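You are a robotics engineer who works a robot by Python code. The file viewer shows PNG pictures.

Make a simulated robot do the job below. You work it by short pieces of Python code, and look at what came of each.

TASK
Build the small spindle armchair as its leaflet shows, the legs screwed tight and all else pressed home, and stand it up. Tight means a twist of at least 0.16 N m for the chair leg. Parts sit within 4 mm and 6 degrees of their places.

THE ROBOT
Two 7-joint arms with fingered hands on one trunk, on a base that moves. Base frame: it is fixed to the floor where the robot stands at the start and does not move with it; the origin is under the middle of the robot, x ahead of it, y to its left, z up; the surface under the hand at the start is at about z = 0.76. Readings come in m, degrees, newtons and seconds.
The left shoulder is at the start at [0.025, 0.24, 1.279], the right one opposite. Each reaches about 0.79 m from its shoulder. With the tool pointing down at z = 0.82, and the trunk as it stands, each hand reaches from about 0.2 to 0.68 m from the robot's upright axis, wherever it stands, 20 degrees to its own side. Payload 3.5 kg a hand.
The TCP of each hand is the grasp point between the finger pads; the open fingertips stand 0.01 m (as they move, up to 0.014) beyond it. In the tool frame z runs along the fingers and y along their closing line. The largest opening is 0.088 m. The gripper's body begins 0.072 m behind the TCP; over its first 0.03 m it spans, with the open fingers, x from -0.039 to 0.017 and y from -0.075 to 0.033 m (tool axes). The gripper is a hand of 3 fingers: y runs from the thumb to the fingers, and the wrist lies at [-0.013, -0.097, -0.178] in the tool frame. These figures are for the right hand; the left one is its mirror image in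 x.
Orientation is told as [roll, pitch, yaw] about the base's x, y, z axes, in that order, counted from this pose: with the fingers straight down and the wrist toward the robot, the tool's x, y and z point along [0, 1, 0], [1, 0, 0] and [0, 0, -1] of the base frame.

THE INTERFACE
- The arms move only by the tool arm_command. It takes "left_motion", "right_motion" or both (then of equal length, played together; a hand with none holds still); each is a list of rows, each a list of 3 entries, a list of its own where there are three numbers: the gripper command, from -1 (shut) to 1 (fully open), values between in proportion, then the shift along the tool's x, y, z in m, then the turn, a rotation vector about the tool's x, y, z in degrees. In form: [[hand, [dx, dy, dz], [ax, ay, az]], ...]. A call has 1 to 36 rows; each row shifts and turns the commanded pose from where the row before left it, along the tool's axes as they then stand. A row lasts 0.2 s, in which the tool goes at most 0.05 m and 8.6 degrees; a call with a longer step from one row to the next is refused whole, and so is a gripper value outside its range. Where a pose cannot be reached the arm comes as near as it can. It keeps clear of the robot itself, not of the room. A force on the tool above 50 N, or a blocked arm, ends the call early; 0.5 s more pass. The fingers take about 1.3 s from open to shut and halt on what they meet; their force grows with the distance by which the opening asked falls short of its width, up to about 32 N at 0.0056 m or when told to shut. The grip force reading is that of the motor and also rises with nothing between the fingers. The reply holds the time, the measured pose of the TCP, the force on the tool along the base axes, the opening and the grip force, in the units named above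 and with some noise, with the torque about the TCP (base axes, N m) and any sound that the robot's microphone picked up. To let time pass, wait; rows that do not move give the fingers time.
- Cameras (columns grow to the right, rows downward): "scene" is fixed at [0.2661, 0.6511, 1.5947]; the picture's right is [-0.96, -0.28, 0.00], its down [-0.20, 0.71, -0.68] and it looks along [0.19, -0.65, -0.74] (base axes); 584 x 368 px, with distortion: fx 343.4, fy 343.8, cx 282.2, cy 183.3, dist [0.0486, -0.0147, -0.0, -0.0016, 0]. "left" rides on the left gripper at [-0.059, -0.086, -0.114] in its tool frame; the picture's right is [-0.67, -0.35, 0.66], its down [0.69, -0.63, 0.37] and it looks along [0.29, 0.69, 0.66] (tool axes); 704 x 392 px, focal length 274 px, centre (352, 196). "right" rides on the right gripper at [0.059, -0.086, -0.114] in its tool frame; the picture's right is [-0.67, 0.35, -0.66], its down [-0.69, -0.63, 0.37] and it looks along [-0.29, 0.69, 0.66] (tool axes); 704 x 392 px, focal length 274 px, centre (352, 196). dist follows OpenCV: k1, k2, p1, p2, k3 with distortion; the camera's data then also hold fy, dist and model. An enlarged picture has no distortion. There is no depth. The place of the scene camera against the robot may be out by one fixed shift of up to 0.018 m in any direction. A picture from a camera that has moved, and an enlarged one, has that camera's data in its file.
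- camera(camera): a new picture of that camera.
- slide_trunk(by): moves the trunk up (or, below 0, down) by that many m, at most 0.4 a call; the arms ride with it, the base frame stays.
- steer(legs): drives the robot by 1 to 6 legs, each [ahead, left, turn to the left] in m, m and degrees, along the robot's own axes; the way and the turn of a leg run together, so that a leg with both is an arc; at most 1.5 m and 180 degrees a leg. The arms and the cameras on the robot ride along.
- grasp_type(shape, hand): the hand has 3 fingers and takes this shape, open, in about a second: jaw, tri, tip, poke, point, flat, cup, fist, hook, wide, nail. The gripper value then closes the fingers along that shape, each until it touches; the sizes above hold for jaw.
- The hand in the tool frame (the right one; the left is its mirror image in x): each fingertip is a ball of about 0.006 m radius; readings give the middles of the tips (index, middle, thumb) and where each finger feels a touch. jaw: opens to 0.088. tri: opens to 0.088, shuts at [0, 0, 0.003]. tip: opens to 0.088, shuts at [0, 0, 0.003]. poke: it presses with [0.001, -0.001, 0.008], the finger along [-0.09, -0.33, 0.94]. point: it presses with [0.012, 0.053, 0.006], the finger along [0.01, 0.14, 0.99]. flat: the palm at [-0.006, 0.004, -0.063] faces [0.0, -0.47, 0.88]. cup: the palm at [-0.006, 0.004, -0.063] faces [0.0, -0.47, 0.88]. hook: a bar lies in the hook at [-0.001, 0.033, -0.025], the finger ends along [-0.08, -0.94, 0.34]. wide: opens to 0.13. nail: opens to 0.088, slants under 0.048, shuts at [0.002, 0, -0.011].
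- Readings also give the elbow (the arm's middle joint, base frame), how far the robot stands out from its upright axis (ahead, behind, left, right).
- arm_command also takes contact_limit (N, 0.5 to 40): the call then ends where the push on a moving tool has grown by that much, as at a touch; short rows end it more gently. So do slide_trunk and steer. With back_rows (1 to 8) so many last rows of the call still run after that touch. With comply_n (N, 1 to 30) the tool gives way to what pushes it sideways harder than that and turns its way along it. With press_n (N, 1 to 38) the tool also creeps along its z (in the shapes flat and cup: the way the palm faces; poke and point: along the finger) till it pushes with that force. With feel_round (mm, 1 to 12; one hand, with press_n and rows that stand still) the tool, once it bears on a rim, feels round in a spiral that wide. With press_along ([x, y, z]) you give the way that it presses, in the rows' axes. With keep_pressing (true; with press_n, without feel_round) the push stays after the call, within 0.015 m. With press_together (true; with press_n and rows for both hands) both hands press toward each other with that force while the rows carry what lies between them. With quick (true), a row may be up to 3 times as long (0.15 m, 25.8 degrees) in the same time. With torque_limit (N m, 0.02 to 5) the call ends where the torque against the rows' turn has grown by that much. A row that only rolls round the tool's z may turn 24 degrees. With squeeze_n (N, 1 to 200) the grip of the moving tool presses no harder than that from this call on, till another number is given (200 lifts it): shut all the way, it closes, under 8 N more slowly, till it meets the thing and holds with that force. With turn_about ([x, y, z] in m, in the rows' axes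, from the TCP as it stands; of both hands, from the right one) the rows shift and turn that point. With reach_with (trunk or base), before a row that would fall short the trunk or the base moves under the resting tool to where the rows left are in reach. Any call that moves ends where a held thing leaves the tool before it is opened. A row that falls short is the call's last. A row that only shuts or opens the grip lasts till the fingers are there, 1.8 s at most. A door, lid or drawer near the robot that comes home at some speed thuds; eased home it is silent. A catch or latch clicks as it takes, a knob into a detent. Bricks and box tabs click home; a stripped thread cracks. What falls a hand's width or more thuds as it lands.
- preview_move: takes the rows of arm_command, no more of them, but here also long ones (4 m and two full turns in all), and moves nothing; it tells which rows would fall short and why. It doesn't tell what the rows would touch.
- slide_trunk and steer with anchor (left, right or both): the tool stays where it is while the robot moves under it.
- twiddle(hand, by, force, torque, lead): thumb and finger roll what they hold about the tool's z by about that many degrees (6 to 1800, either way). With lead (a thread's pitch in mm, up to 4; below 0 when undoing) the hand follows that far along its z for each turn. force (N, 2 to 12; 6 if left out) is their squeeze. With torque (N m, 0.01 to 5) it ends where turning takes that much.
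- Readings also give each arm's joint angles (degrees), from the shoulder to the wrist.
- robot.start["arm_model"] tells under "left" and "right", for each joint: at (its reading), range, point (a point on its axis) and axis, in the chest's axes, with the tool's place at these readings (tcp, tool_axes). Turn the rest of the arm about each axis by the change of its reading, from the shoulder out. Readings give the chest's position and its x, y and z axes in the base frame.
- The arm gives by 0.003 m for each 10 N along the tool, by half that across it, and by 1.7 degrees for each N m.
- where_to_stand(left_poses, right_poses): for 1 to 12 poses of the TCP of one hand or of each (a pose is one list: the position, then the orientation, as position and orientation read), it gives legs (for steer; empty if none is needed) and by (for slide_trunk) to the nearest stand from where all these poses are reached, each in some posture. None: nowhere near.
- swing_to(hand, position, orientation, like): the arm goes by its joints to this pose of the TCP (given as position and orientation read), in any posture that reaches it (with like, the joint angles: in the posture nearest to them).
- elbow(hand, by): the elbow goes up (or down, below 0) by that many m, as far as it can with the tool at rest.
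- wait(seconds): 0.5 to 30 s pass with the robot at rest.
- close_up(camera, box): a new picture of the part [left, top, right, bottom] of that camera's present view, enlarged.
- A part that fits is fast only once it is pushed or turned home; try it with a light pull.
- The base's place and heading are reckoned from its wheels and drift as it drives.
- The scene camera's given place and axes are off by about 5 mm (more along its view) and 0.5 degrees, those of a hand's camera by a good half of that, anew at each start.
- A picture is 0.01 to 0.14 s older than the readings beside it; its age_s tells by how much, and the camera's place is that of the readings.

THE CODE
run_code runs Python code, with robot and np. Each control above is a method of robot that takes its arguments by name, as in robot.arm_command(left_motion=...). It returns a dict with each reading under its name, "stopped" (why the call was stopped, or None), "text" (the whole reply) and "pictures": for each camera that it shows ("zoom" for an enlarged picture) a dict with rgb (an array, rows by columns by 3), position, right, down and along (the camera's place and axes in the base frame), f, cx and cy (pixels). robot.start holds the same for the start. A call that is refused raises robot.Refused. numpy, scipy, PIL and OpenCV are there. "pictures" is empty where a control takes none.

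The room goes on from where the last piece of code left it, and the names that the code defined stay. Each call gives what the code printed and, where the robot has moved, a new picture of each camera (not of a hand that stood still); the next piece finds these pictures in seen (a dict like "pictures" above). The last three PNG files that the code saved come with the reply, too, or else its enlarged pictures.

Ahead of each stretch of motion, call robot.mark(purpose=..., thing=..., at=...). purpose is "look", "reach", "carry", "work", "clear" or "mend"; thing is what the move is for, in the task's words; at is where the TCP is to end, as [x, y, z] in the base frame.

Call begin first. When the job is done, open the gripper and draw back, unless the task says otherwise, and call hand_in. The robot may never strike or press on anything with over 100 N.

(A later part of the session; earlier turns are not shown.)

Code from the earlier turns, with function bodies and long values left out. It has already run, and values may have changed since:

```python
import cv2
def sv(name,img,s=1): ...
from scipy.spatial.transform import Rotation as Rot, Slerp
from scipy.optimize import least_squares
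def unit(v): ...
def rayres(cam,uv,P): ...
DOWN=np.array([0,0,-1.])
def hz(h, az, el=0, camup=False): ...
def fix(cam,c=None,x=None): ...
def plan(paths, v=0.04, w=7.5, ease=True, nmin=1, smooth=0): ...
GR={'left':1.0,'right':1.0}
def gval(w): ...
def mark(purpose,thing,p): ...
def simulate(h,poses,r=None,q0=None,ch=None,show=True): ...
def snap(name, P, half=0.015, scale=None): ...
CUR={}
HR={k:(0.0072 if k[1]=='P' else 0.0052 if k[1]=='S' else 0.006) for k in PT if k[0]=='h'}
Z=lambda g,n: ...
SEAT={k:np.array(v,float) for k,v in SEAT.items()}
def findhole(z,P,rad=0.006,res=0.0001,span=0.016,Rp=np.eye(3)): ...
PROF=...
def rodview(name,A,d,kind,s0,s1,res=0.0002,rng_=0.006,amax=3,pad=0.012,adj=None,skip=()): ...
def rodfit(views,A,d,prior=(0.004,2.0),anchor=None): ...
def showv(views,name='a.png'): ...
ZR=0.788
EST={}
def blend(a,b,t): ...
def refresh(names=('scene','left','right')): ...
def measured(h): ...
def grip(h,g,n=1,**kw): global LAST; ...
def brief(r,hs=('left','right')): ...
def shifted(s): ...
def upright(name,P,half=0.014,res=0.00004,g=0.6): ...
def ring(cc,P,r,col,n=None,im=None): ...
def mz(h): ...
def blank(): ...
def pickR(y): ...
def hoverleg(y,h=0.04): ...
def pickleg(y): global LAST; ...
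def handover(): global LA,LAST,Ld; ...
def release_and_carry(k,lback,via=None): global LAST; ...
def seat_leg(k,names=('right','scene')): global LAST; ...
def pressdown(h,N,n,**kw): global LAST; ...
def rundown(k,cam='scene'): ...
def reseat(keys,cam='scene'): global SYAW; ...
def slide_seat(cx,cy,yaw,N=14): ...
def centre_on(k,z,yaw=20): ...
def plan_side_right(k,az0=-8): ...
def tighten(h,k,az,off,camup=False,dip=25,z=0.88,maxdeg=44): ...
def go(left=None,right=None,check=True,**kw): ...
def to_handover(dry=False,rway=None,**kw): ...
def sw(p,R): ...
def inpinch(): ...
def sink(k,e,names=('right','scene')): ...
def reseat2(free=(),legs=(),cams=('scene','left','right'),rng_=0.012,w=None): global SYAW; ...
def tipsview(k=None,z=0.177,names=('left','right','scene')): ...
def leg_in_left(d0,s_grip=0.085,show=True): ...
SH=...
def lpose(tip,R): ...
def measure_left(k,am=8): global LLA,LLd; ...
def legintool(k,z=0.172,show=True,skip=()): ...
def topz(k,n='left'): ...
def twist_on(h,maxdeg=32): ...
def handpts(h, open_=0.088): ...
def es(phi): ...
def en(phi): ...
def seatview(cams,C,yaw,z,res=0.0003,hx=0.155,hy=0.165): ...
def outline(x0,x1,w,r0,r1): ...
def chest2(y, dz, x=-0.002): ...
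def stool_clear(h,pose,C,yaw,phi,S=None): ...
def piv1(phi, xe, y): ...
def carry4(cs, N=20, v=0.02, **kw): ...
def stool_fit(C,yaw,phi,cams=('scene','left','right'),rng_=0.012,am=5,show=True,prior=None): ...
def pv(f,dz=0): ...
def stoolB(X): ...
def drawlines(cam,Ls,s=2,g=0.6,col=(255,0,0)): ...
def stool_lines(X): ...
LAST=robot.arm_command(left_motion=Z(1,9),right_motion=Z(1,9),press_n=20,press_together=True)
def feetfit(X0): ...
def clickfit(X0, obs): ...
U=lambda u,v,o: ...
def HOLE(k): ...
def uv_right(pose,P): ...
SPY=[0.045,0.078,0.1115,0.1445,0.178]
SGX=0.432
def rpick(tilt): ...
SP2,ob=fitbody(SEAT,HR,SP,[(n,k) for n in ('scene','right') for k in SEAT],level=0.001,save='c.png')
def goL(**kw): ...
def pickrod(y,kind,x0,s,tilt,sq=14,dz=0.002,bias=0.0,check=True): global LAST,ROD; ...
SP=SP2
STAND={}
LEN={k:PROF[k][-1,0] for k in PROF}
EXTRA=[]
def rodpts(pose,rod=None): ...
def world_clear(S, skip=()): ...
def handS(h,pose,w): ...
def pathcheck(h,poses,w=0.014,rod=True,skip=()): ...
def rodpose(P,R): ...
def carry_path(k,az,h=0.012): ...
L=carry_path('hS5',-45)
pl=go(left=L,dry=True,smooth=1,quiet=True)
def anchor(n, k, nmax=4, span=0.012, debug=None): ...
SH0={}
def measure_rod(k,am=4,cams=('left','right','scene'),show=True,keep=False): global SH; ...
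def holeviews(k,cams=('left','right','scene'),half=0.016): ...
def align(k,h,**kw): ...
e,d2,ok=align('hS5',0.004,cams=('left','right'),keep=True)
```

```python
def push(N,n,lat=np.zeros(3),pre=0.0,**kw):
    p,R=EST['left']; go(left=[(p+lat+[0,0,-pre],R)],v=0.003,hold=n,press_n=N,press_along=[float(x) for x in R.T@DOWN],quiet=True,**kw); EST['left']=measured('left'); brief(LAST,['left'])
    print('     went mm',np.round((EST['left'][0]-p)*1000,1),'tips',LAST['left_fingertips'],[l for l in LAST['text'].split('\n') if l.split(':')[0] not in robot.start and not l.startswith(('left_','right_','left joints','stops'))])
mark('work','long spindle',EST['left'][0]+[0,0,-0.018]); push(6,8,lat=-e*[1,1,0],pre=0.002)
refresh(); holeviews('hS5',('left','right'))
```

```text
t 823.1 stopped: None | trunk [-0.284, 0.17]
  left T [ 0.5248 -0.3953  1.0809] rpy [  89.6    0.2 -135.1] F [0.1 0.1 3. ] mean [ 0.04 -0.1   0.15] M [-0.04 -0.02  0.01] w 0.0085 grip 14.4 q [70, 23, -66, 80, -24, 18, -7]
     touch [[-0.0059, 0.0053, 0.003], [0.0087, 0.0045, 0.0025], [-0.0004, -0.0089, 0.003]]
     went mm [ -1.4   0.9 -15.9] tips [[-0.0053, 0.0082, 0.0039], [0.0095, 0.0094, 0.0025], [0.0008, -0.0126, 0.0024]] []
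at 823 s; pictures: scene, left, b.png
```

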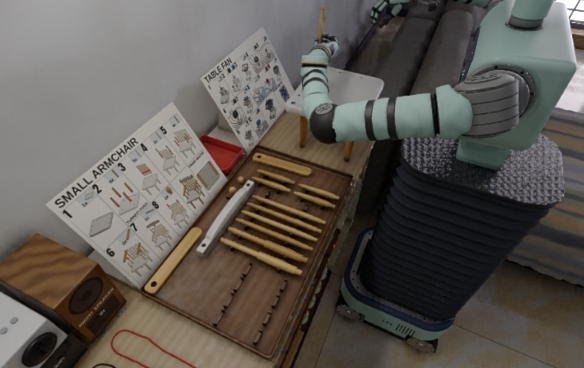

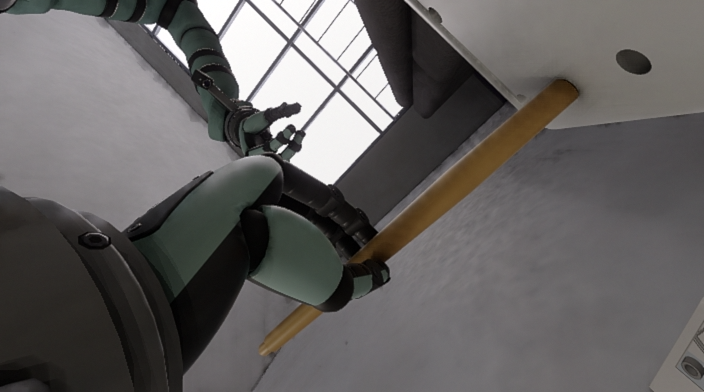

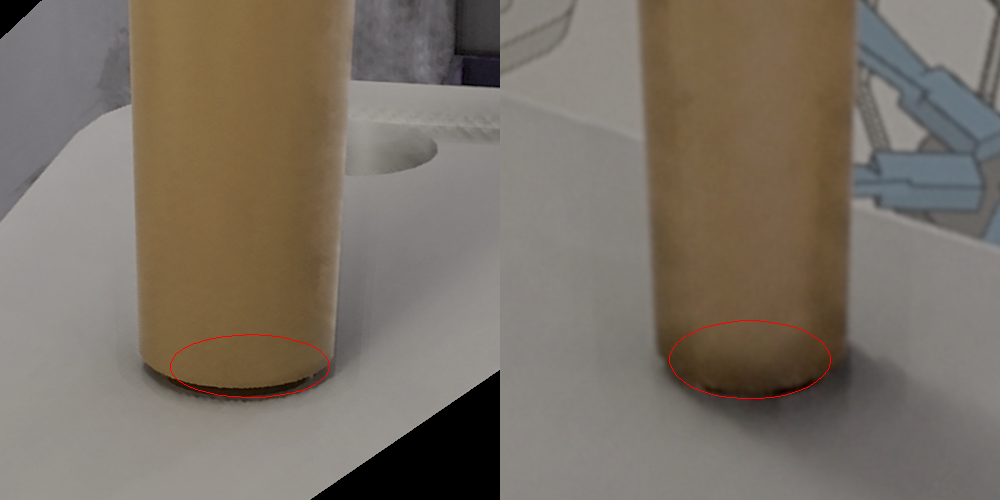

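```python
push(12,6); refresh(); holeviews('hS5',('left','right')); print(LAST['text'])
```

```text
t 824.7 stopped: None | trunk [-0.284, 0.17]
  left T [ 0.5239 -0.3967  1.0771] rpy [  89.7    0.1 -135.3] F [ 1.  -1.7  9.7] mean [ 0.76 -0.54  7.44] M [-0.03  0.04 -0.01] w 0.0086 grip 14.0 q [69, 23, -66, 79, -24, 19, -8]
     touch [[-0.0065, 0.0049, 0.0029], [0.0095, 0.0052, 0.0035], [0.0012, -0.0092, 0.0021]]
  + heard snap
     went mm [ 0.1 -1.3 -3.6] tips [[-0.0062, 0.0079, 0.0031], [0.0095, 0.0094, 0.0025], [0.0014, -0.0132, 0.0023]] ['heard: snap']
clock: 824.7
left_position: [0.4478, -0.4815, 1.0771]
left_orientation: [89.7, 0.1, -145.0]
left_wrist_force: [0.7, -1.8, 9.7]
left_mean force: [0.66, -0.66, 7.44]
left_torque: [-0.02, 0.04, -0.01]
left_gripper_width: 0.0086
left_finger_force: 14.0
left_shape: jaw
left_fingertips: [[-0.0062, 0.0079, 0.0031], [0.0095, 0.0094, 0.0025], [0.0014, -0.0132, 0.0023]]
left_touch: [[-0.0065, 0.0049, 0.0029], [0.0095, 0.0052, 0.0035], [0.0012, -0.0092, 0.0021]]
left_joint angles: [69.2, 22.6, -65.5, 79.1, -24.3, 18.6, -7.8]
left_elbow: [0.3307, -0.0066, 1.1077]
right_position: [0.2784, -0.621, 1.0968]
right_orientation: [0.4, -30.2, 28.2]
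right_wrist_force: [-0.6, -0.1, -0.2]
right_mean force: [-0.03, 0.05, 0.29]
right_torque: [-0.03, 0.03, -0.04]
right_gripper_width: 0.0183
right_finger_force: 0.0
right_shape: jaw
right_fingertips: [[0.0051, 0.0154, 0.0042], [-0.0077, 0.0146, 0.0026], [-0.0009, -0.0167, 0.003]]
right_joint angles: [-24.8, 74.0, 33.7, 126.3, 121.5, -44.3, -17.0]
right_elbow: [-0.149, -0.7377, 1.1507]
left joints allow a turn about the tool's z of: [70.0, -90.0]
trunk travel left (down, up): [-0.284, 0.17]
robot x, y, heading: [-0.0377, -0.2172, -9.8]
stands out: [0.547, 0.249, 0.331, 0.6]
chest position: [-0.0456, -0.2176, 1.211]
chest axes: [[0.9834, -0.1645, -0.0769], [0.1651, 0.9863, 0.0014], [0.0756, -0.0141, 0.997]]
heard: snap
stops so far: 1
at 825 s; pictures: scene, left, b.png
```

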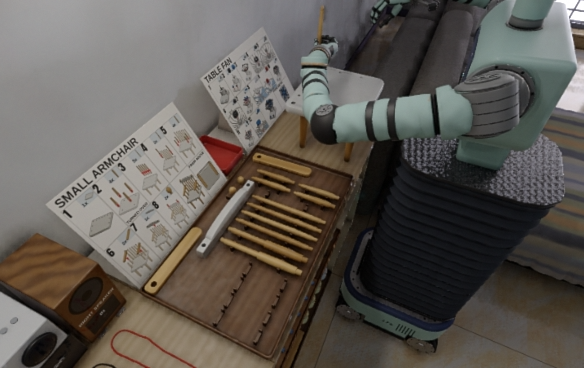

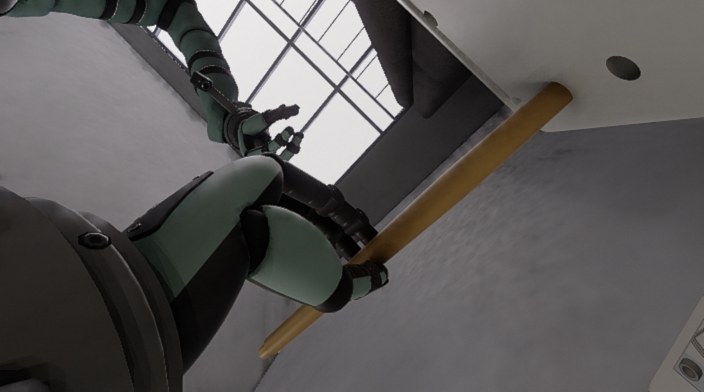

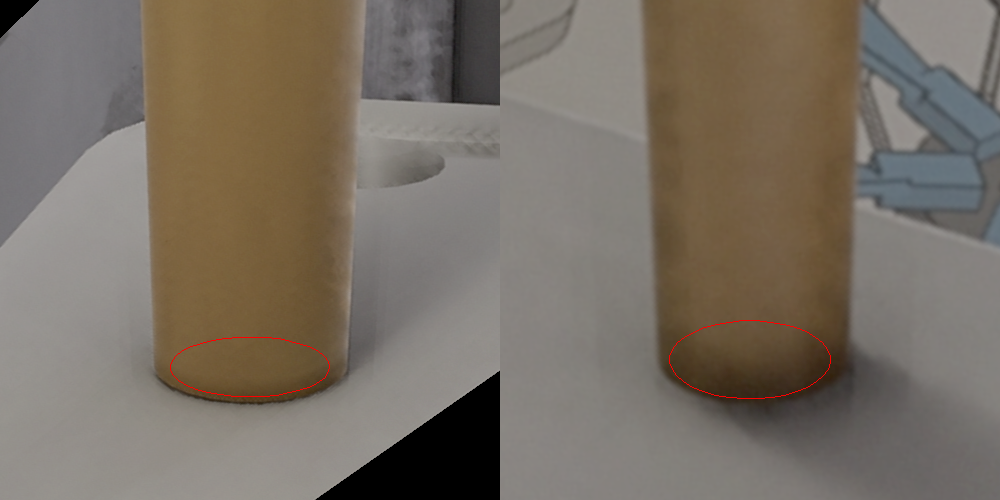

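```python
def tug(N=3,n=4):
    global LAST
    p,R=EST['left']; LAST=robot.arm_command(left_motion=[[GR['left'],[float(x) for x in R.T@[0,0,0.003]],[0,0,0]]]+Z(GR['left'],n),press_n=N,press_along=[float(x) for x in R.T@-DOWN]); EST['left']=measured('left'); brief(LAST,['left']); print('     went mm',np.round((EST['left'][0]-p)*1000,1))
tug(); refresh(); holeviews('hS5',('left','right'))
```

```text
t 825.9 stopped: None | trunk [-0.284, 0.17]
  left T [ 0.5261 -0.3967  1.0815] rpy [  89.5    0.3 -135.2] F [ 0.4 -0.3 -3. ] mean [ 0.02  0.28 -3.91] M [ 0.04 -0.02 -0.05] w 0.0085 grip 14.1 q [70, 23, -66, 80, -24, 18, -6]
     touch [[-0.0062, 0.0049, 0.0029], [0.0091, 0.0044, 0.0029], [-0.0031, -0.0089, 0.002]]
     went mm [1.6 0.4 5.1]
at 826 s; pictures: scene, left, b.png
```

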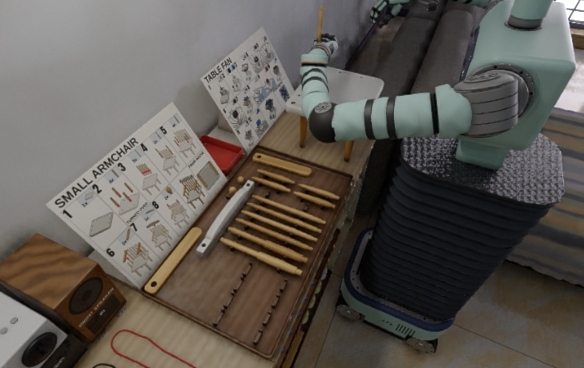

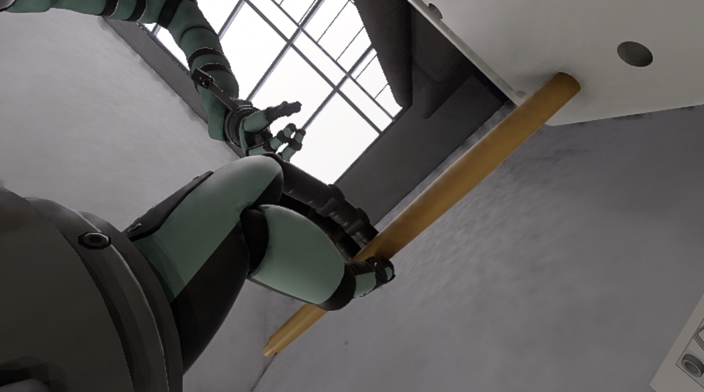

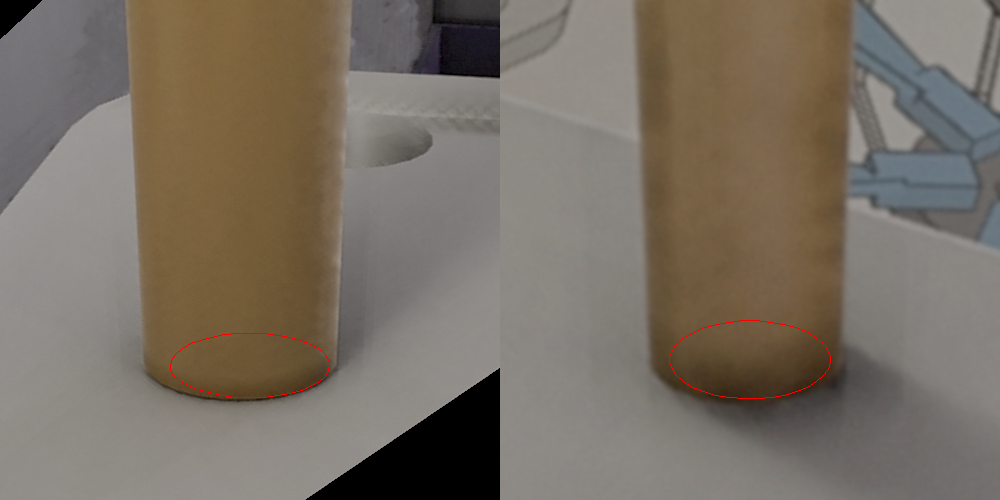

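```python
def leave_to(hv,thing,nxt,w_open=0.024,w=0.021,tgt=None,dry=False):
    global LAST
    p,R=EST['left']; a=(p-0.045*R[:,2]+[0,0,0.004],R); m=blend(a,hv,0.5); m[0][2]=max(m[0][2],a[0][2]-0.07); m2=blend(a,hv,0.88); m2[0][2]=hv[0][2]+0.06; m2[0][:2]=hv[0][:2]+(m2[0][:2]-hv[0][:2])*0.6
    L=[a,m,m2,hv]; pl=plan({'left':[EST['left']]+L},0.045,8,smooth=1); pathcheck('left',pl['left'][1:],w=w_open,rod=False); simulate('left',pl['left'])
    if dry: return
    mark('clear',thing,a[0]); grip('left',gval(w_open),n=1)
    mark('reach',nxt,hv[0]+hv[1][:,2]*0.035 if tgt is None else tgt); goL(left=L,gl=lambda t:gval(w_open if t<0.3 else w),smooth=1,v=0.045,w=8); assert not LAST['stopped'] and np.linalg.norm(EST['left'][0]-hv[0])<0.01
def hover(y,x,tilt=0): R=rpick(tilt); return (np.array([x,y,ZR])-R[:,2]*0.035,R)
STAND['hS5']='spindle'
leave_to(hover(SPY[1]+0.001,SGX),'long spindle','long spindle')
pickrod(SPY[1],'spindle',0.2955,0.1365,0,bias=-0.0005)
```

```text
hand ('seat', 28) [28, 43, 58, 76, 65, 53, 47, 64, 88, 120, 153, 183, 206, 223]
left err 0.0000 margin 11 body 0.137 low elbow [0.3263 0.0786 1.1121] q end [  88.   60. -136.   82.   -6.   44.   41.]
    room clearance of forearm (0.156, array([0.4447, 0.176 , 1.0008]), 'table')
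t 827.1 stopped: None | trunk [-0.284, 0.17]
  left T [ 0.5256 -0.3966  1.082 ] rpy [  89.5    0.2 -135.2] F [0.  0.3 0.2] mean [ 0.35  0.2  -1.51] M [-0.02  0.02  0.01] w 0.0227 grip 0.0 q [70, 23, -66, 80, -24, 18, -6]
     tips [[-0.0047, 0.0186, 0.004], [0.0085, 0.0173, 0.0041], [0.0, -0.0201, 0.0027]]
t 830.6 stopped: None | trunk [-0.284, 0.17]
  left T [0.43   0.0813 0.8208] rpy [ -0.2  -0.3 -89.6] F [-0.7 -0.1  0.5] M [-0.02 -0.02  0.  ] w 0.0207 grip 0.0 q [84, 64, -128, 84, -17, 44, 49]
   off target left [-2.1  1.1 -1.2] mm [-0.3  0.1  0.4] elbow [0.2714 0.2201 1.2297]
rod dy mm 3.2 dr 0.02 score 7.9 ang 0.4
t 833.1 stopped: None | trunk [-0.284, 0.17]
  left T [0.4325 0.0801 0.7883] rpy [  0.    0.1 -90.3] F [ 0.9 -0.7  0.2] M [ 0.01 -0.03  0.03] w 0.0207 grip 0.0 q [79, 60, -125, 78, -16, 44, 46]
   off target left [ 0.1 -0.6 -0.9] mm [ 0.1 -0.  -0.2] elbow [0.2787 0.2142 1.2009]
t 834.2 stopped: None | trunk [-0.284, 0.17]
  left T [0.4323 0.0811 0.7888] rpy [  0.1   0.1 -90.3] F [-0.5 -0.1  0.4] mean [-0.08 -0.22 -0.02] M [-0.02  0.02 -0.02] w 0.0099 grip 13.8 q [79, 60, -125, 78, -16, 44, 46]
     touch [[-0.0049, 0.0043, 0.0036], [0.0091, 0.0047, 0.0045], [0.0001, -0.0095, 0.0017]]
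     tips [[-0.0048, 0.0099, 0.0031], [0.0087, 0.0086, 0.0032], [0.0007, -0.0132, 0.0023]]
at 834 s; pictures: scene, left, a.png
```

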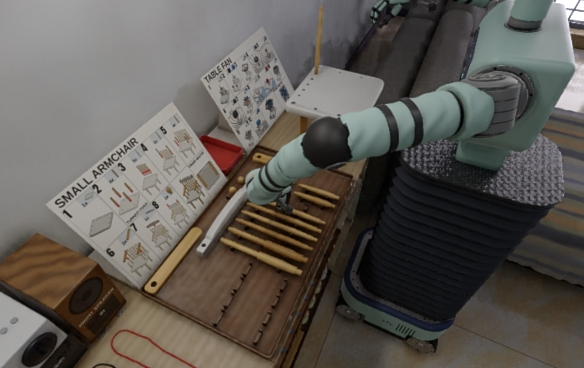

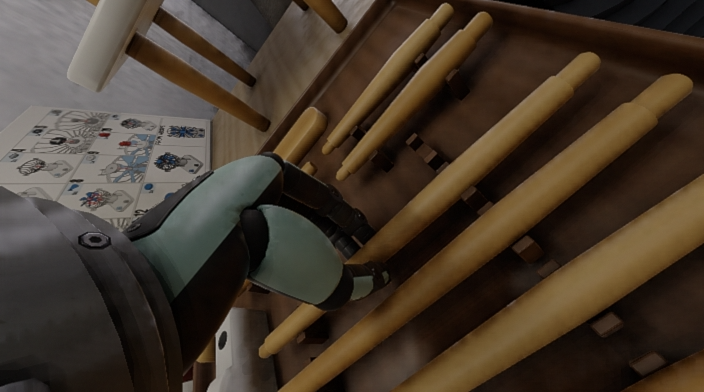

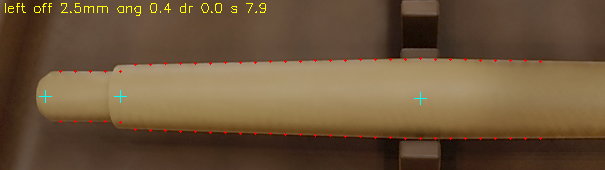

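```python
def carry_to(k,az,thing,h=0.008,mid=None):
    ROD['A']=np.array([ROD['A'][0],-0.0017,0.004]); ROD['d']=unit([1,0.001,-0.01])
    L=carry_path(k,az,h); L=[(p-(SH.get('left',np.zeros(3)) if i>2 else 0),R) for i,(p,R) in enumerate(L)]
    if mid is not None: L=mid(L)
    pl=plan({'left':[EST['left']]+L},smooth=1); pathcheck('left',pl['left']); q,log=simulate('left',pl['left'])
    cl=min(min(world_clear(handS('left',ps,0.014))[1] for ps in pl['left']),min(world_clear(rodpts(ps))[1] for ps in pl['left'][:-3]))
    assert cl>=5,cl
    mark('carry',thing,L[-1][0]); goL(left=L,smooth=1,hold=1); assert not LAST['stopped'] and np.linalg.norm(EST['left'][0]-L[-1][0])<0.01
    print(LAST['left_fingertips']); r=measure_rod(k,cams=('left','right')); holeviews(k,('left','right')); return r
e,d2,ok=carry_to('hS4',-45,'long spindle')
```

```text
hand ('hS5', 17) [223, 208, 188, 170, 155, 144, 139, 139, 140, 136, 135, 143, 139, 119, 91, 63, 35, 17]
 rod  ('seat', 1) [277, 253, 221, 194, 174, 162, 151, 138, 118, 87, 51, 26, 30, 33, 31, 23, 11, 1] lowest [0.812, 0.838, 0.857, 0.876, 0.895, 0.915, 0.936, 0.957]
left err 0.0000 margin 20 body 0.141 low elbow [0.3311 0.0879 1.1286] q end [ 71.  31. -67.  87. -21.  17.  -6.]
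    room clearance of forearm (0.149, array([0.445 , 0.1744, 0.9944]), 'table')
t 838.5 stopped: None | trunk [-0.284, 0.17]
  left T [ 0.5294 -0.3587  1.1013] rpy [  89.2   -0.3 -134.7] F [-0.1 -0.3  0.1] M [ 0.   -0.02  0.  ] w 0.0087 grip 14.3 q [71, 30, -65, 86, -24, 18, -2]
     touch [[-0.0055, 0.0055, 0.0041], [0.0102, 0.0044, 0.002], [0.0005, -0.0084, 0.0019]]
   off target left [ 4.  -0.6 -0.1] mm [0.  0.3 0.3] elbow [0.328  0.0863 1.1258]
[[-0.0048, 0.0099, 0.0031], [0.0103, 0.0086, 0.0032], [0.0006, -0.0127, 0.0019]]
 left:[ 1.1 -2.2  1.4]['S4', 'A3'] right:[-0.9 -0.4  0.5]['S4', 'S3', 'S2', 'P2']
   tilt [-1.3  1.2] end - hole mm [ 6.6 -2.7  7.5] in hand [-0.1364 -0.0035  0.0066] [ 0.999   0.0062 -0.0443] [('l', 7.4, 0.0), ('r', 7.4, -0.0)]
at 838 s; pictures: scene, left, a.png, b.png
```

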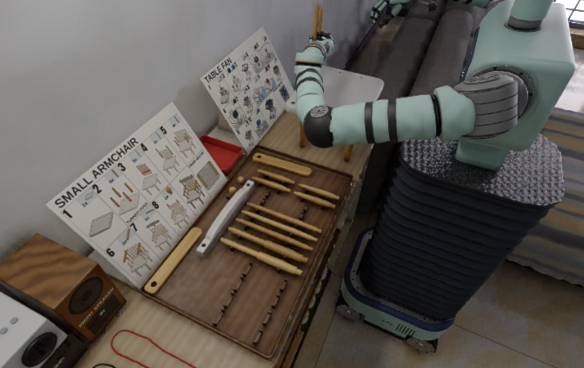

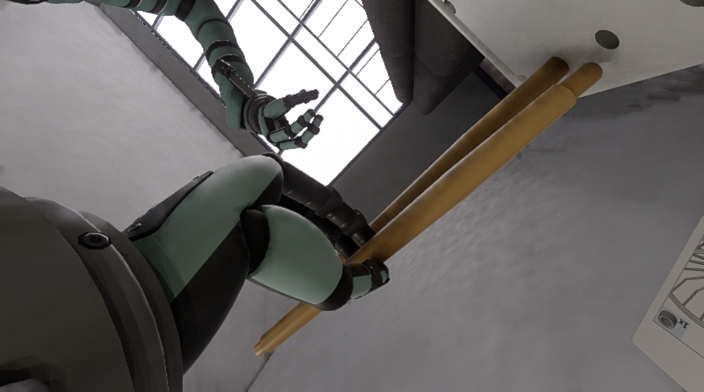

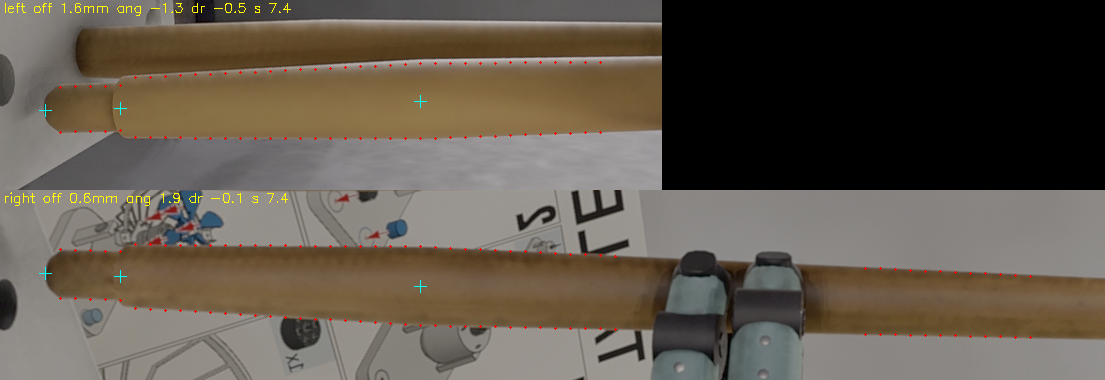

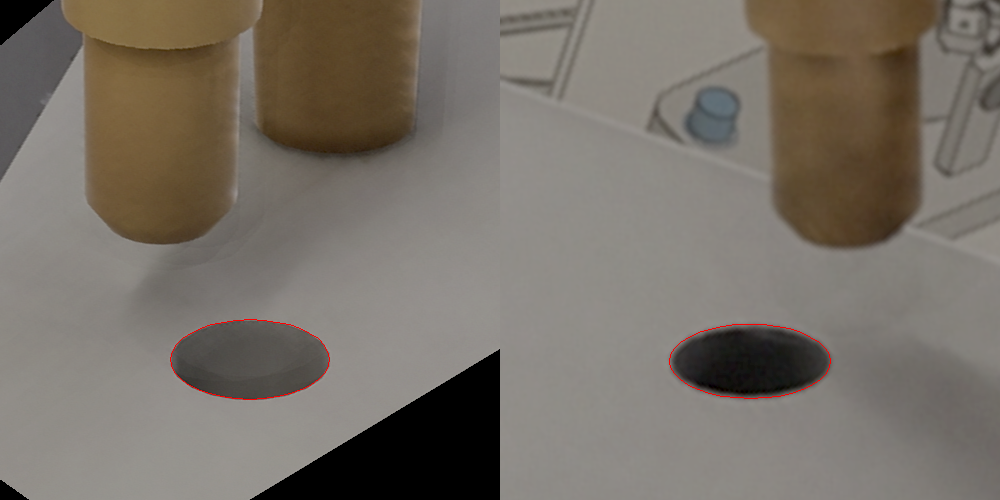

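```python
def insert(k,thing,e,d2,N=12,depth=0.008):
    n=0
    while (np.linalg.norm(e[:2])>0.0018 or np.linalg.norm(d2[:2])>0.02) and n<3:
        e,d2,ok=align(k,0.0045,cams=('left','right'),keep=True); n+=1; assert len(ok)==2
    assert np.linalg.norm(e[:2])<0.002
    p,R=EST['left']; t=p-e*[1,1,0]; mark('work',thing,t-[0,0,e[2]+0.015])
    go(left=[(t-[0,0,0.0015],R),(t-[0,0,e[2]+depth],R)],v=0.005,contact_limit=4,quiet=True); heard=LAST.get('heard')
    if LAST['stopped']: refresh(); holeviews(k,('left','right')); raise RuntimeError('met something')
    for i in range(2):
        push(N+4*i,6)
        if LAST.get('heard'): break
    refresh(('left','right')); holeviews(k,('left','right'))
    assert 'snap' in str(LAST.get('heard'))+str(heard)
    STAND[k]=ROD['kind']
insert('hS4','long spindle',e,d2)
```

```text
left:[ 0.8 -2.1  1.2]['S4', 'A3']
   tilt [-0.2 -0.1] end - hole mm [-0.5  0.7  4.6] in hand [-0.1364 -0.0039  0.0061] [ 0.999   0.0078 -0.0442] [('l', 7.3, 0.0), ('r', 7.6, 0.0)]
t 842.7 stopped: None | trunk [-0.284, 0.17]
  left T [ 0.5255 -0.3594  1.0755] rpy [  87.9   -0.2 -134.6] F [0.4 0.2 8.8] mean [ 0.12 -0.01  4.55] M [-0.03 -0.01  0.02] w 0.0078 grip 14.4 q [69, 29, -66, 85, -25, 18, -4]
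     touch [[-0.0057, 0.0047, 0.0033], [0.0087, 0.0037, 0.0034], [0.0026, -0.0096, 0.0021]]
  + heard snap
     went mm [ -0.7   0.7 -10.9] tips [[-0.0064, 0.0081, 0.0034], [0.0095, 0.0083, 0.0031], [0.0035, -0.0127, 0.0017]] ['heard: snap']
at 843 s; pictures: scene, left, a.png, b.png
```

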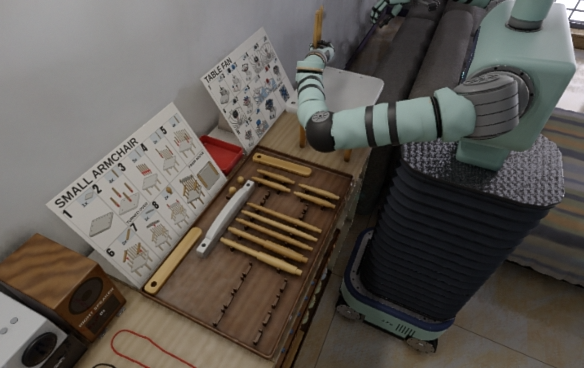

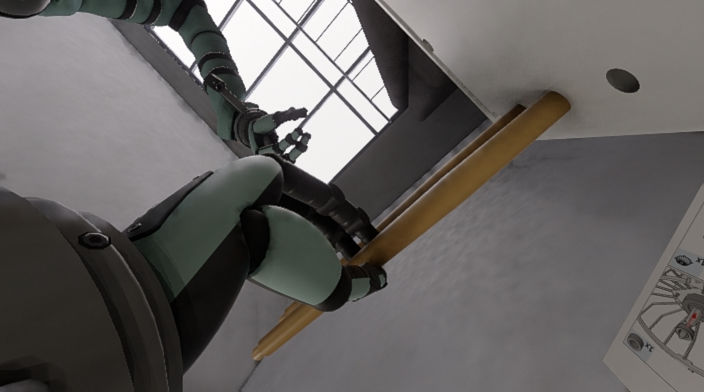

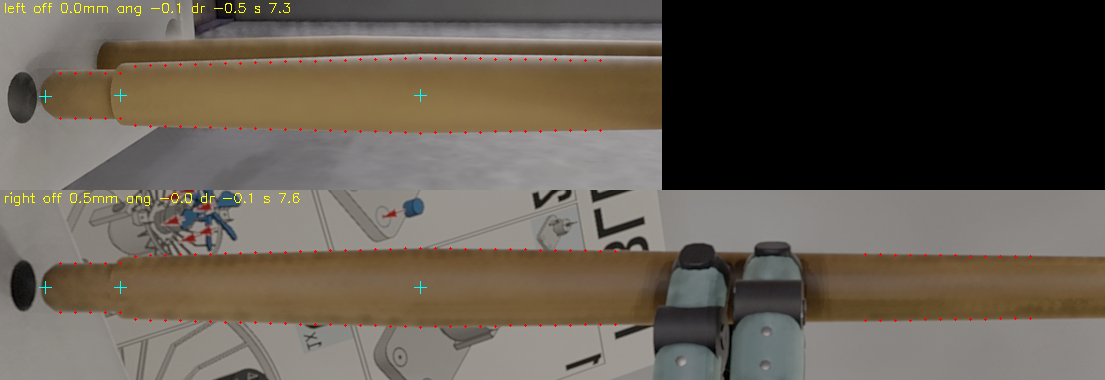

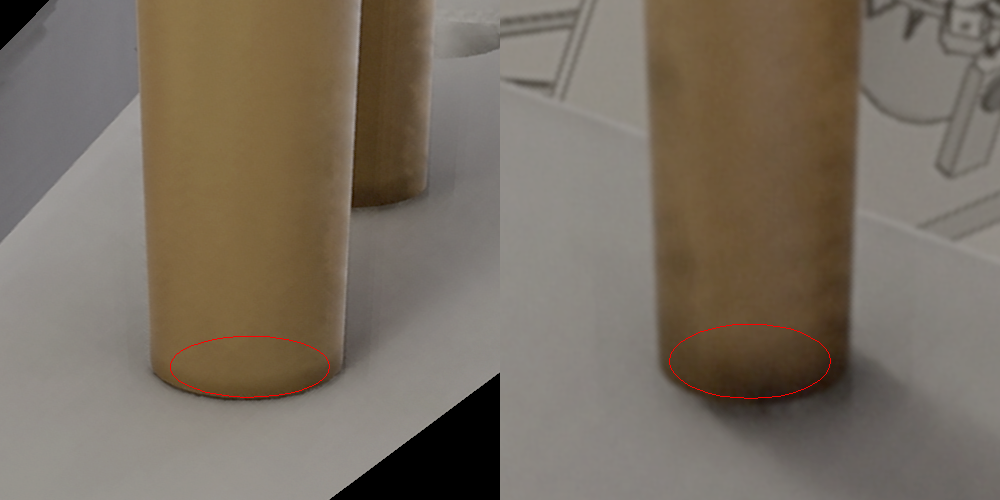

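```python
leave_to(hover(SPY[2]+0.001,SGX),'long spindle','long spindle')
pickrod(SPY[2],'spindle',0.2955,0.1365,0,bias=-0.0005)
e,d2,ok=carry_to('hS3',-45,'long spindle')
```

```text
hand ('seat', 39) [39, 56, 81, 71, 60, 57, 71, 94, 122, 155, 187, 217, 239, 255]
left err 0.0000 margin 17 body 0.150 low elbow [0.317  0.1113 1.1141] q end [  84.   64. -130.   78.  -15.   50.   42.]
    room clearance of forearm (0.156, array([0.4447, 0.2095, 1.0008]), 'table')
t 845.2 stopped: None | trunk [-0.285, 0.17]
  left T [ 0.5262 -0.3588  1.0763] rpy [  87.8   -0.2 -134.6] F [-0.3 -0.1 -0.7] mean [-0.01  0.82  0.54] M [-0.01  0.01 -0.02] w 0.0233 grip 0.0 q [69, 30, -66, 85, -25, 18, -3]
     tips [[-0.0052, 0.017, 0.0036], [0.0087, 0.0183, 0.0032], [0.0002, -0.0191, 0.0026]]
t 849.3 stopped: None | trunk [-0.285, 0.17]
  left T [0.434  0.1127 0.8202] rpy [ -0.3   0.1 -90.3] F [ 0.3 -0.5 -1.1] M [-0.01  0.01  0.  ] w 0.0212 grip 0.1 q [82, 65, -127, 78, -20, 50, 45]
   off target left [ 2.  -0.2 -3.3] mm [ 0.1  0.3 -0.4] elbow [0.2637 0.2294 1.2221]
rod dy mm 2.0 dr -0.09 score 7.0 ang 0.3
t 851.1 stopped: None | trunk [-0.285, 0.17]
  left T [0.4309 0.113  0.7907] rpy [  0.2  -0.2 -89.9] F [ 0.5 -0.2  0.5] M [ 0.01 -0.03 -0.01] w 0.0212 grip 0.1 q [77, 63, -124, 75, -18, 49, 42]
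   off target left [-1.  -0.2  0.6] mm [-0.2 -0.2  0.1] elbow [0.2662 0.2248 1.1979]
t 852.4 stopped: None | trunk [-0.285, 0.17]
  left T [0.4308 0.1132 0.7912] rpy [  0.2  -0.2 -89.9] F [-0.5  1.   0.3] mean [ 0.12 -0.05  0.39] M [0.02 0.07 0.01] w 0.0094 grip 14.5 q [77, 63, -124, 75, -18, 49, 42]
     touch [[-0.005, 0.0056, 0.004], [0.0091, 0.0051, 0.0026], [-0.0003, -0.0085, 0.0036]]
     tips [[-0.0055, 0.0091, 0.0031], [0.0089, 0.0097, 0.003], [-0.0001, -0.0107, 0.0023]]
 hand ('hS4', 18) [256, 240, 218, 197, 179, 162, 150, 144, 141, 140, 137, 141, 150, 118, 90, 63, 36, 18]
 rod  ('seat', 2) [306, 284, 253, 223, 198, 181, 167, 151, 134, 109, 77, 44, 29, 33, 30, 23, 11, 2] lowest [0.813, 0.838, 0.856, 0.873, 0.89, 0.908, 0.926, 0.945]
left err 0.0000 margin 20 body 0.155 low elbow [0.3235 0.1228 1.1329] q end [ 70.  37. -66.  91. -17.  19.  -9.]
    room clearance of forearm (0.15, array([0.4431, 0.2081, 0.9948]), 'table')
t 857.4 stopped: None | trunk [-0.285, 0.17]
  left T [ 0.5249 -0.32    1.1013] rpy [  89.1    0.2 -135.1] F [-0.6 -0.   0. ] M [ 0.04 -0.02  0.02] w 0.0091 grip 14.9 q [69, 37, -66, 91, -20, 20, -7]
     touch [[-0.0045, 0.0066, 0.004], [0.0097, 0.0061, 0.003], [0.0008, -0.0072, 0.0032]]
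   off target left [-0.7 -0.8 -0.9] mm [ 0.4  0.  -0. ] elbow [0.3184 0.1203 1.1313]
[[-0.004, 0.0086, 0.0035], [0.0101, 0.0094, 0.0032], [0.0009, -0.0107, 0.0019]]
 left:[ 0.8 -1.9  1.4]['S3', 'A3'] right:[-0.4 -0.3  0.4]['S3', 'S2', 'S1', 'P1']
   tilt [-1.5 -0.3] end - hole mm [ 3.7 -0.6  7.4] in hand [-0.1364 -0.0043  0.0076] [ 0.9994  0.0192 -0.0299] [('l', 7.4, 0.0), ('r', 7.4, -0.0)]
at 857 s; pictures: scene, left, a.png, b.png
```

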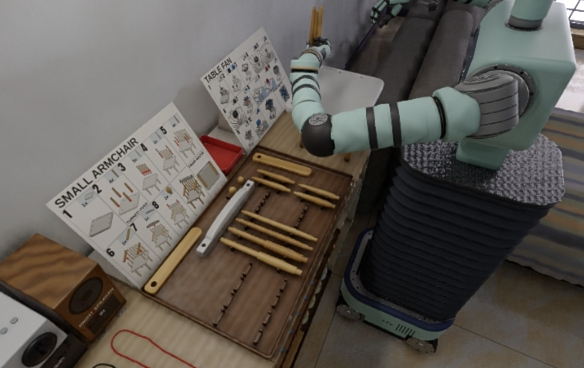

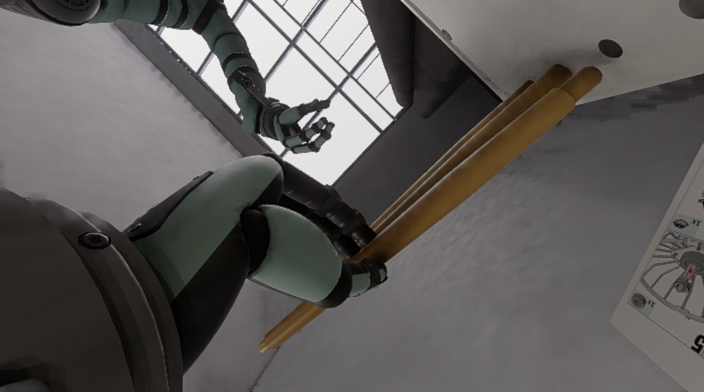

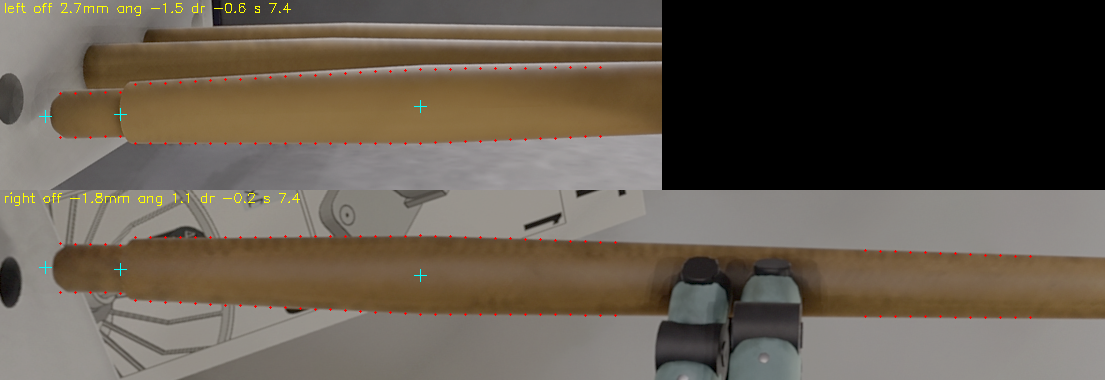

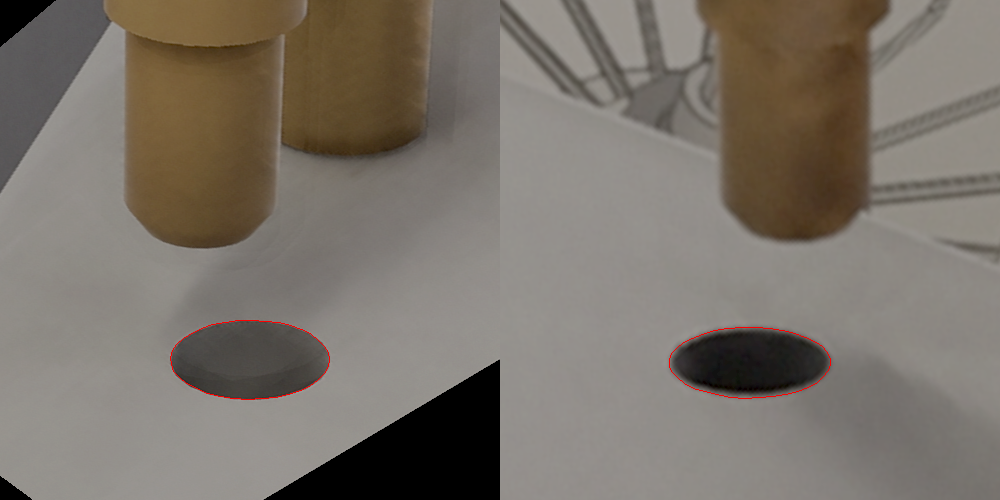

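```python
insert('hS3','long spindle',e,d2)
INH=(np.array([0,-0.0035,0.006]),unit([1,0.01,-0.03]))
def carry_to(k,az,thing,h=0.008,mid=None,minclear=5):
    ROD['A']=np.array([ROD['A'][0],0,0])+INH[0]*[0,1,1]; ROD['d']=INH[1].copy()
    L=carry_path(k,az,h); L=[(p-(SH.get('left',np.zeros(3)) if i>2 else 0),R) for i,(p,R) in enumerate(L)]
    if mid is not None: L=mid(L)
    pl=plan({'left':[EST['left']]+L},smooth=1); pathcheck('left',pl['left']); q,log=simulate('left',pl['left'])
    cl=min(min(world_clear(handS('left',ps,0.014))[1] for ps in pl['left']),min(world_clear(rodpts(ps))[1] for ps in pl['left'][:-3]))
    assert cl>=minclear,cl
    mark('carry',thing,L[-1][0]); goL(left=L,smooth=1,hold=1); assert not LAST['stopped'] and np.linalg.norm(EST['left'][0]-L[-1][0])<0.01
    print(LAST['left_fingertips']); r=measure_rod(k,cams=('left','right')); holeviews(k,('left','right')); return r
leave_to(hover(SPY[3]+0.001,SGX),'long spindle','long spindle')
pickrod(SPY[3],'spindle',0.2955,0.1365,0,bias=-0.0005)
e,d2,ok=carry_to('hS2',-45,'long spindle')
```

```text
left:[ 1.1 -1.9  1.2]['S3', 'S2', 'A3']
   tilt [-0.2  0.2] end - hole mm [ 0.8 -0.5  4.3] in hand [-0.1364 -0.0042  0.0079] [ 0.9993  0.0187 -0.0311] [('l', 7.5, -0.0), ('r', 7.7, -0.0)]
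t 860.9 stopped: None | trunk [-0.285, 0.17]
  left T [ 0.5234 -0.3173  1.075 ] rpy [  88.8   -1.  -135.1] F [0.9 1.6 7.3] mean [0.38 0.7  3.95] M [-0.05  0.04  0.02] w 0.0072 grip 14.2 q [65, 35, -65, 89, -21, 22, -10]
     touch [[-0.0041, 0.005, 0.0041], [0.0104, 0.0057, 0.0052], [0.0036, -0.0073, 0.0036]]
  + heard snap
     went mm [ -0.8   0.5 -11.2] tips [[-0.004, 0.0086, 0.0035], [0.0101, 0.0094, 0.0032], [0.0035, -0.0112, 0.0033]] ['heard: snap']
 hand ('hS3', 48) [48, 77, 81, 70, 68, 81, 103, 127, 156, 189, 221, 250, 272, 287]
left err 0.0000 margin 23 body 0.162 low elbow [0.3011 0.1444 1.111 ] q end [  79.   67. -124.   73.  -22.   56.   41.]
    room clearance of forearm (0.156, array([0.4447, 0.2424, 1.0008]), 'table')
t 863.5 stopped: None | trunk [-0.287, 0.168]
  left T [ 0.5249 -0.3183  1.0741] rpy [  88.8   -1.  -135.1] F [ 0.5 -0.5  0.4] mean [0.3  0.88 0.56] M [-0.02 -0.    0.02] w 0.0264 grip 0.0 q [65, 36, -65, 89, -21, 22, -10]
     tips [[-0.005, 0.0181, 0.0032], [0.0085, 0.0167, 0.0032], [-0.0005, -0.0186, 0.0027]]
t 867.6 stopped: None | trunk [-0.287, 0.168]
  left T [0.4308 0.1459 0.82  ] rpy [ -0.6   0.1 -89.6] F [ 0.1 -0.7  0.8] M [0.   0.03 0.  ] w 0.0211 grip 0.2 q [79, 67, -124, 74, -22, 55, 42]
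   off target left [-1.2  0.1 -2.4] mm [0.1 0.6 0.4] elbow [0.2526 0.2386 1.2169]
rod dy mm 2.8 dr 0.04 score 7.3 ang 0.3
t 869.5 stopped: None | trunk [-0.287, 0.168]
  left T [0.4318 0.1471 0.7887] rpy [  0.1  -0.1 -90.2] F [-0.8  0.5 -0.2] M [ 0.03 -0.   -0.02] w 0.0211 grip 0.1 q [73, 64, -122, 68, -21, 56, 38]
   off target left [ 0.1  0.4 -0.8] mm [-0.1 -0.1 -0.2] elbow [0.2569 0.2292 1.1861]
t 871.0 stopped: None | trunk [-0.287, 0.168]
  left T [0.4316 0.1473 0.7887] rpy [  0.1  -0.  -90.2] F [-0.1  0.4  0.2] mean [0.05 0.03 0.23] M [ 0.01 -0.01 -0.05] w 0.0092 grip 13.5 q [73, 64, -122, 68, -21, 56, 38]
     touch [[-0.0052, 0.0067, 0.0032], [0.0095, 0.0075, 0.0042], [-0.0005, -0.0072, 0.0023]]
     tips [[-0.005, 0.0095, 0.003], [0.0094, 0.0101, 0.0034], [-0.0005, -0.0114, 0.0015]]
 hand ('hS3', 17) [290, 272, 248, 224, 202, 181, 164, 153, 146, 145, 143, 144, 145, 117, 90, 62, 35, 17]
 rod  ('seat', 2) [338, 315, 282, 250, 222, 200, 183, 166, 147, 126, 99, 69, 44, 34, 32, 24, 12, 2] lowest [0.809, 0.834, 0.852, 0.868, 0.885, 0.903, 0.92, 0.939]
left err 0.0000 margin 24 body 0.166 low elbow [0.3103 0.1509 1.1423] q end [ 68.  43. -66.  94. -15.  23. -11.]
    room clearance of forearm (0.148, array([0.445 , 0.2416, 0.9934]), 'table')
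t 875.7 stopped: None | trunk [-0.287, 0.168]
  left T [ 0.5251 -0.2828  1.1013] rpy [  87.9   -0.4 -134.8] F [-0.4  1.  -0.5] M [-0.03  0.   -0.01] w 0.0094 grip 14.0 q [68, 44, -66, 95, -17, 22, -8]
     touch [[-0.0053, 0.0068, 0.0035], [0.0099, 0.0068, 0.0044], [0.0006, -0.0071, 0.0025]]
   off target left [ 0.1 -0.4 -0.5] mm [0.3 0.2 0.2] elbow [0.3084 0.1494 1.1428]
[[-0.005, 0.0095, 0.003], [0.0094, 0.0102, 0.0027], [-0.0005, -0.0114, 0.0015]]
 left:[ 0.8 -2.   0.7]['S2', 'A3'] right:[-0.7 -0.7  0.7]['S2', 'S1', 'P1', 'P2']
   tilt [ 3.3 -0.2] end - hole mm [-9.6  0.5  7.2] in hand [-0.1367  0.0029 -0.0005] [ 0.9995 -0.03    0.0063] [('l', 6.9, -0.0), ('r', 7.2, 0.0)]
at 876 s; pictures: scene, left, a.png, b.png
```

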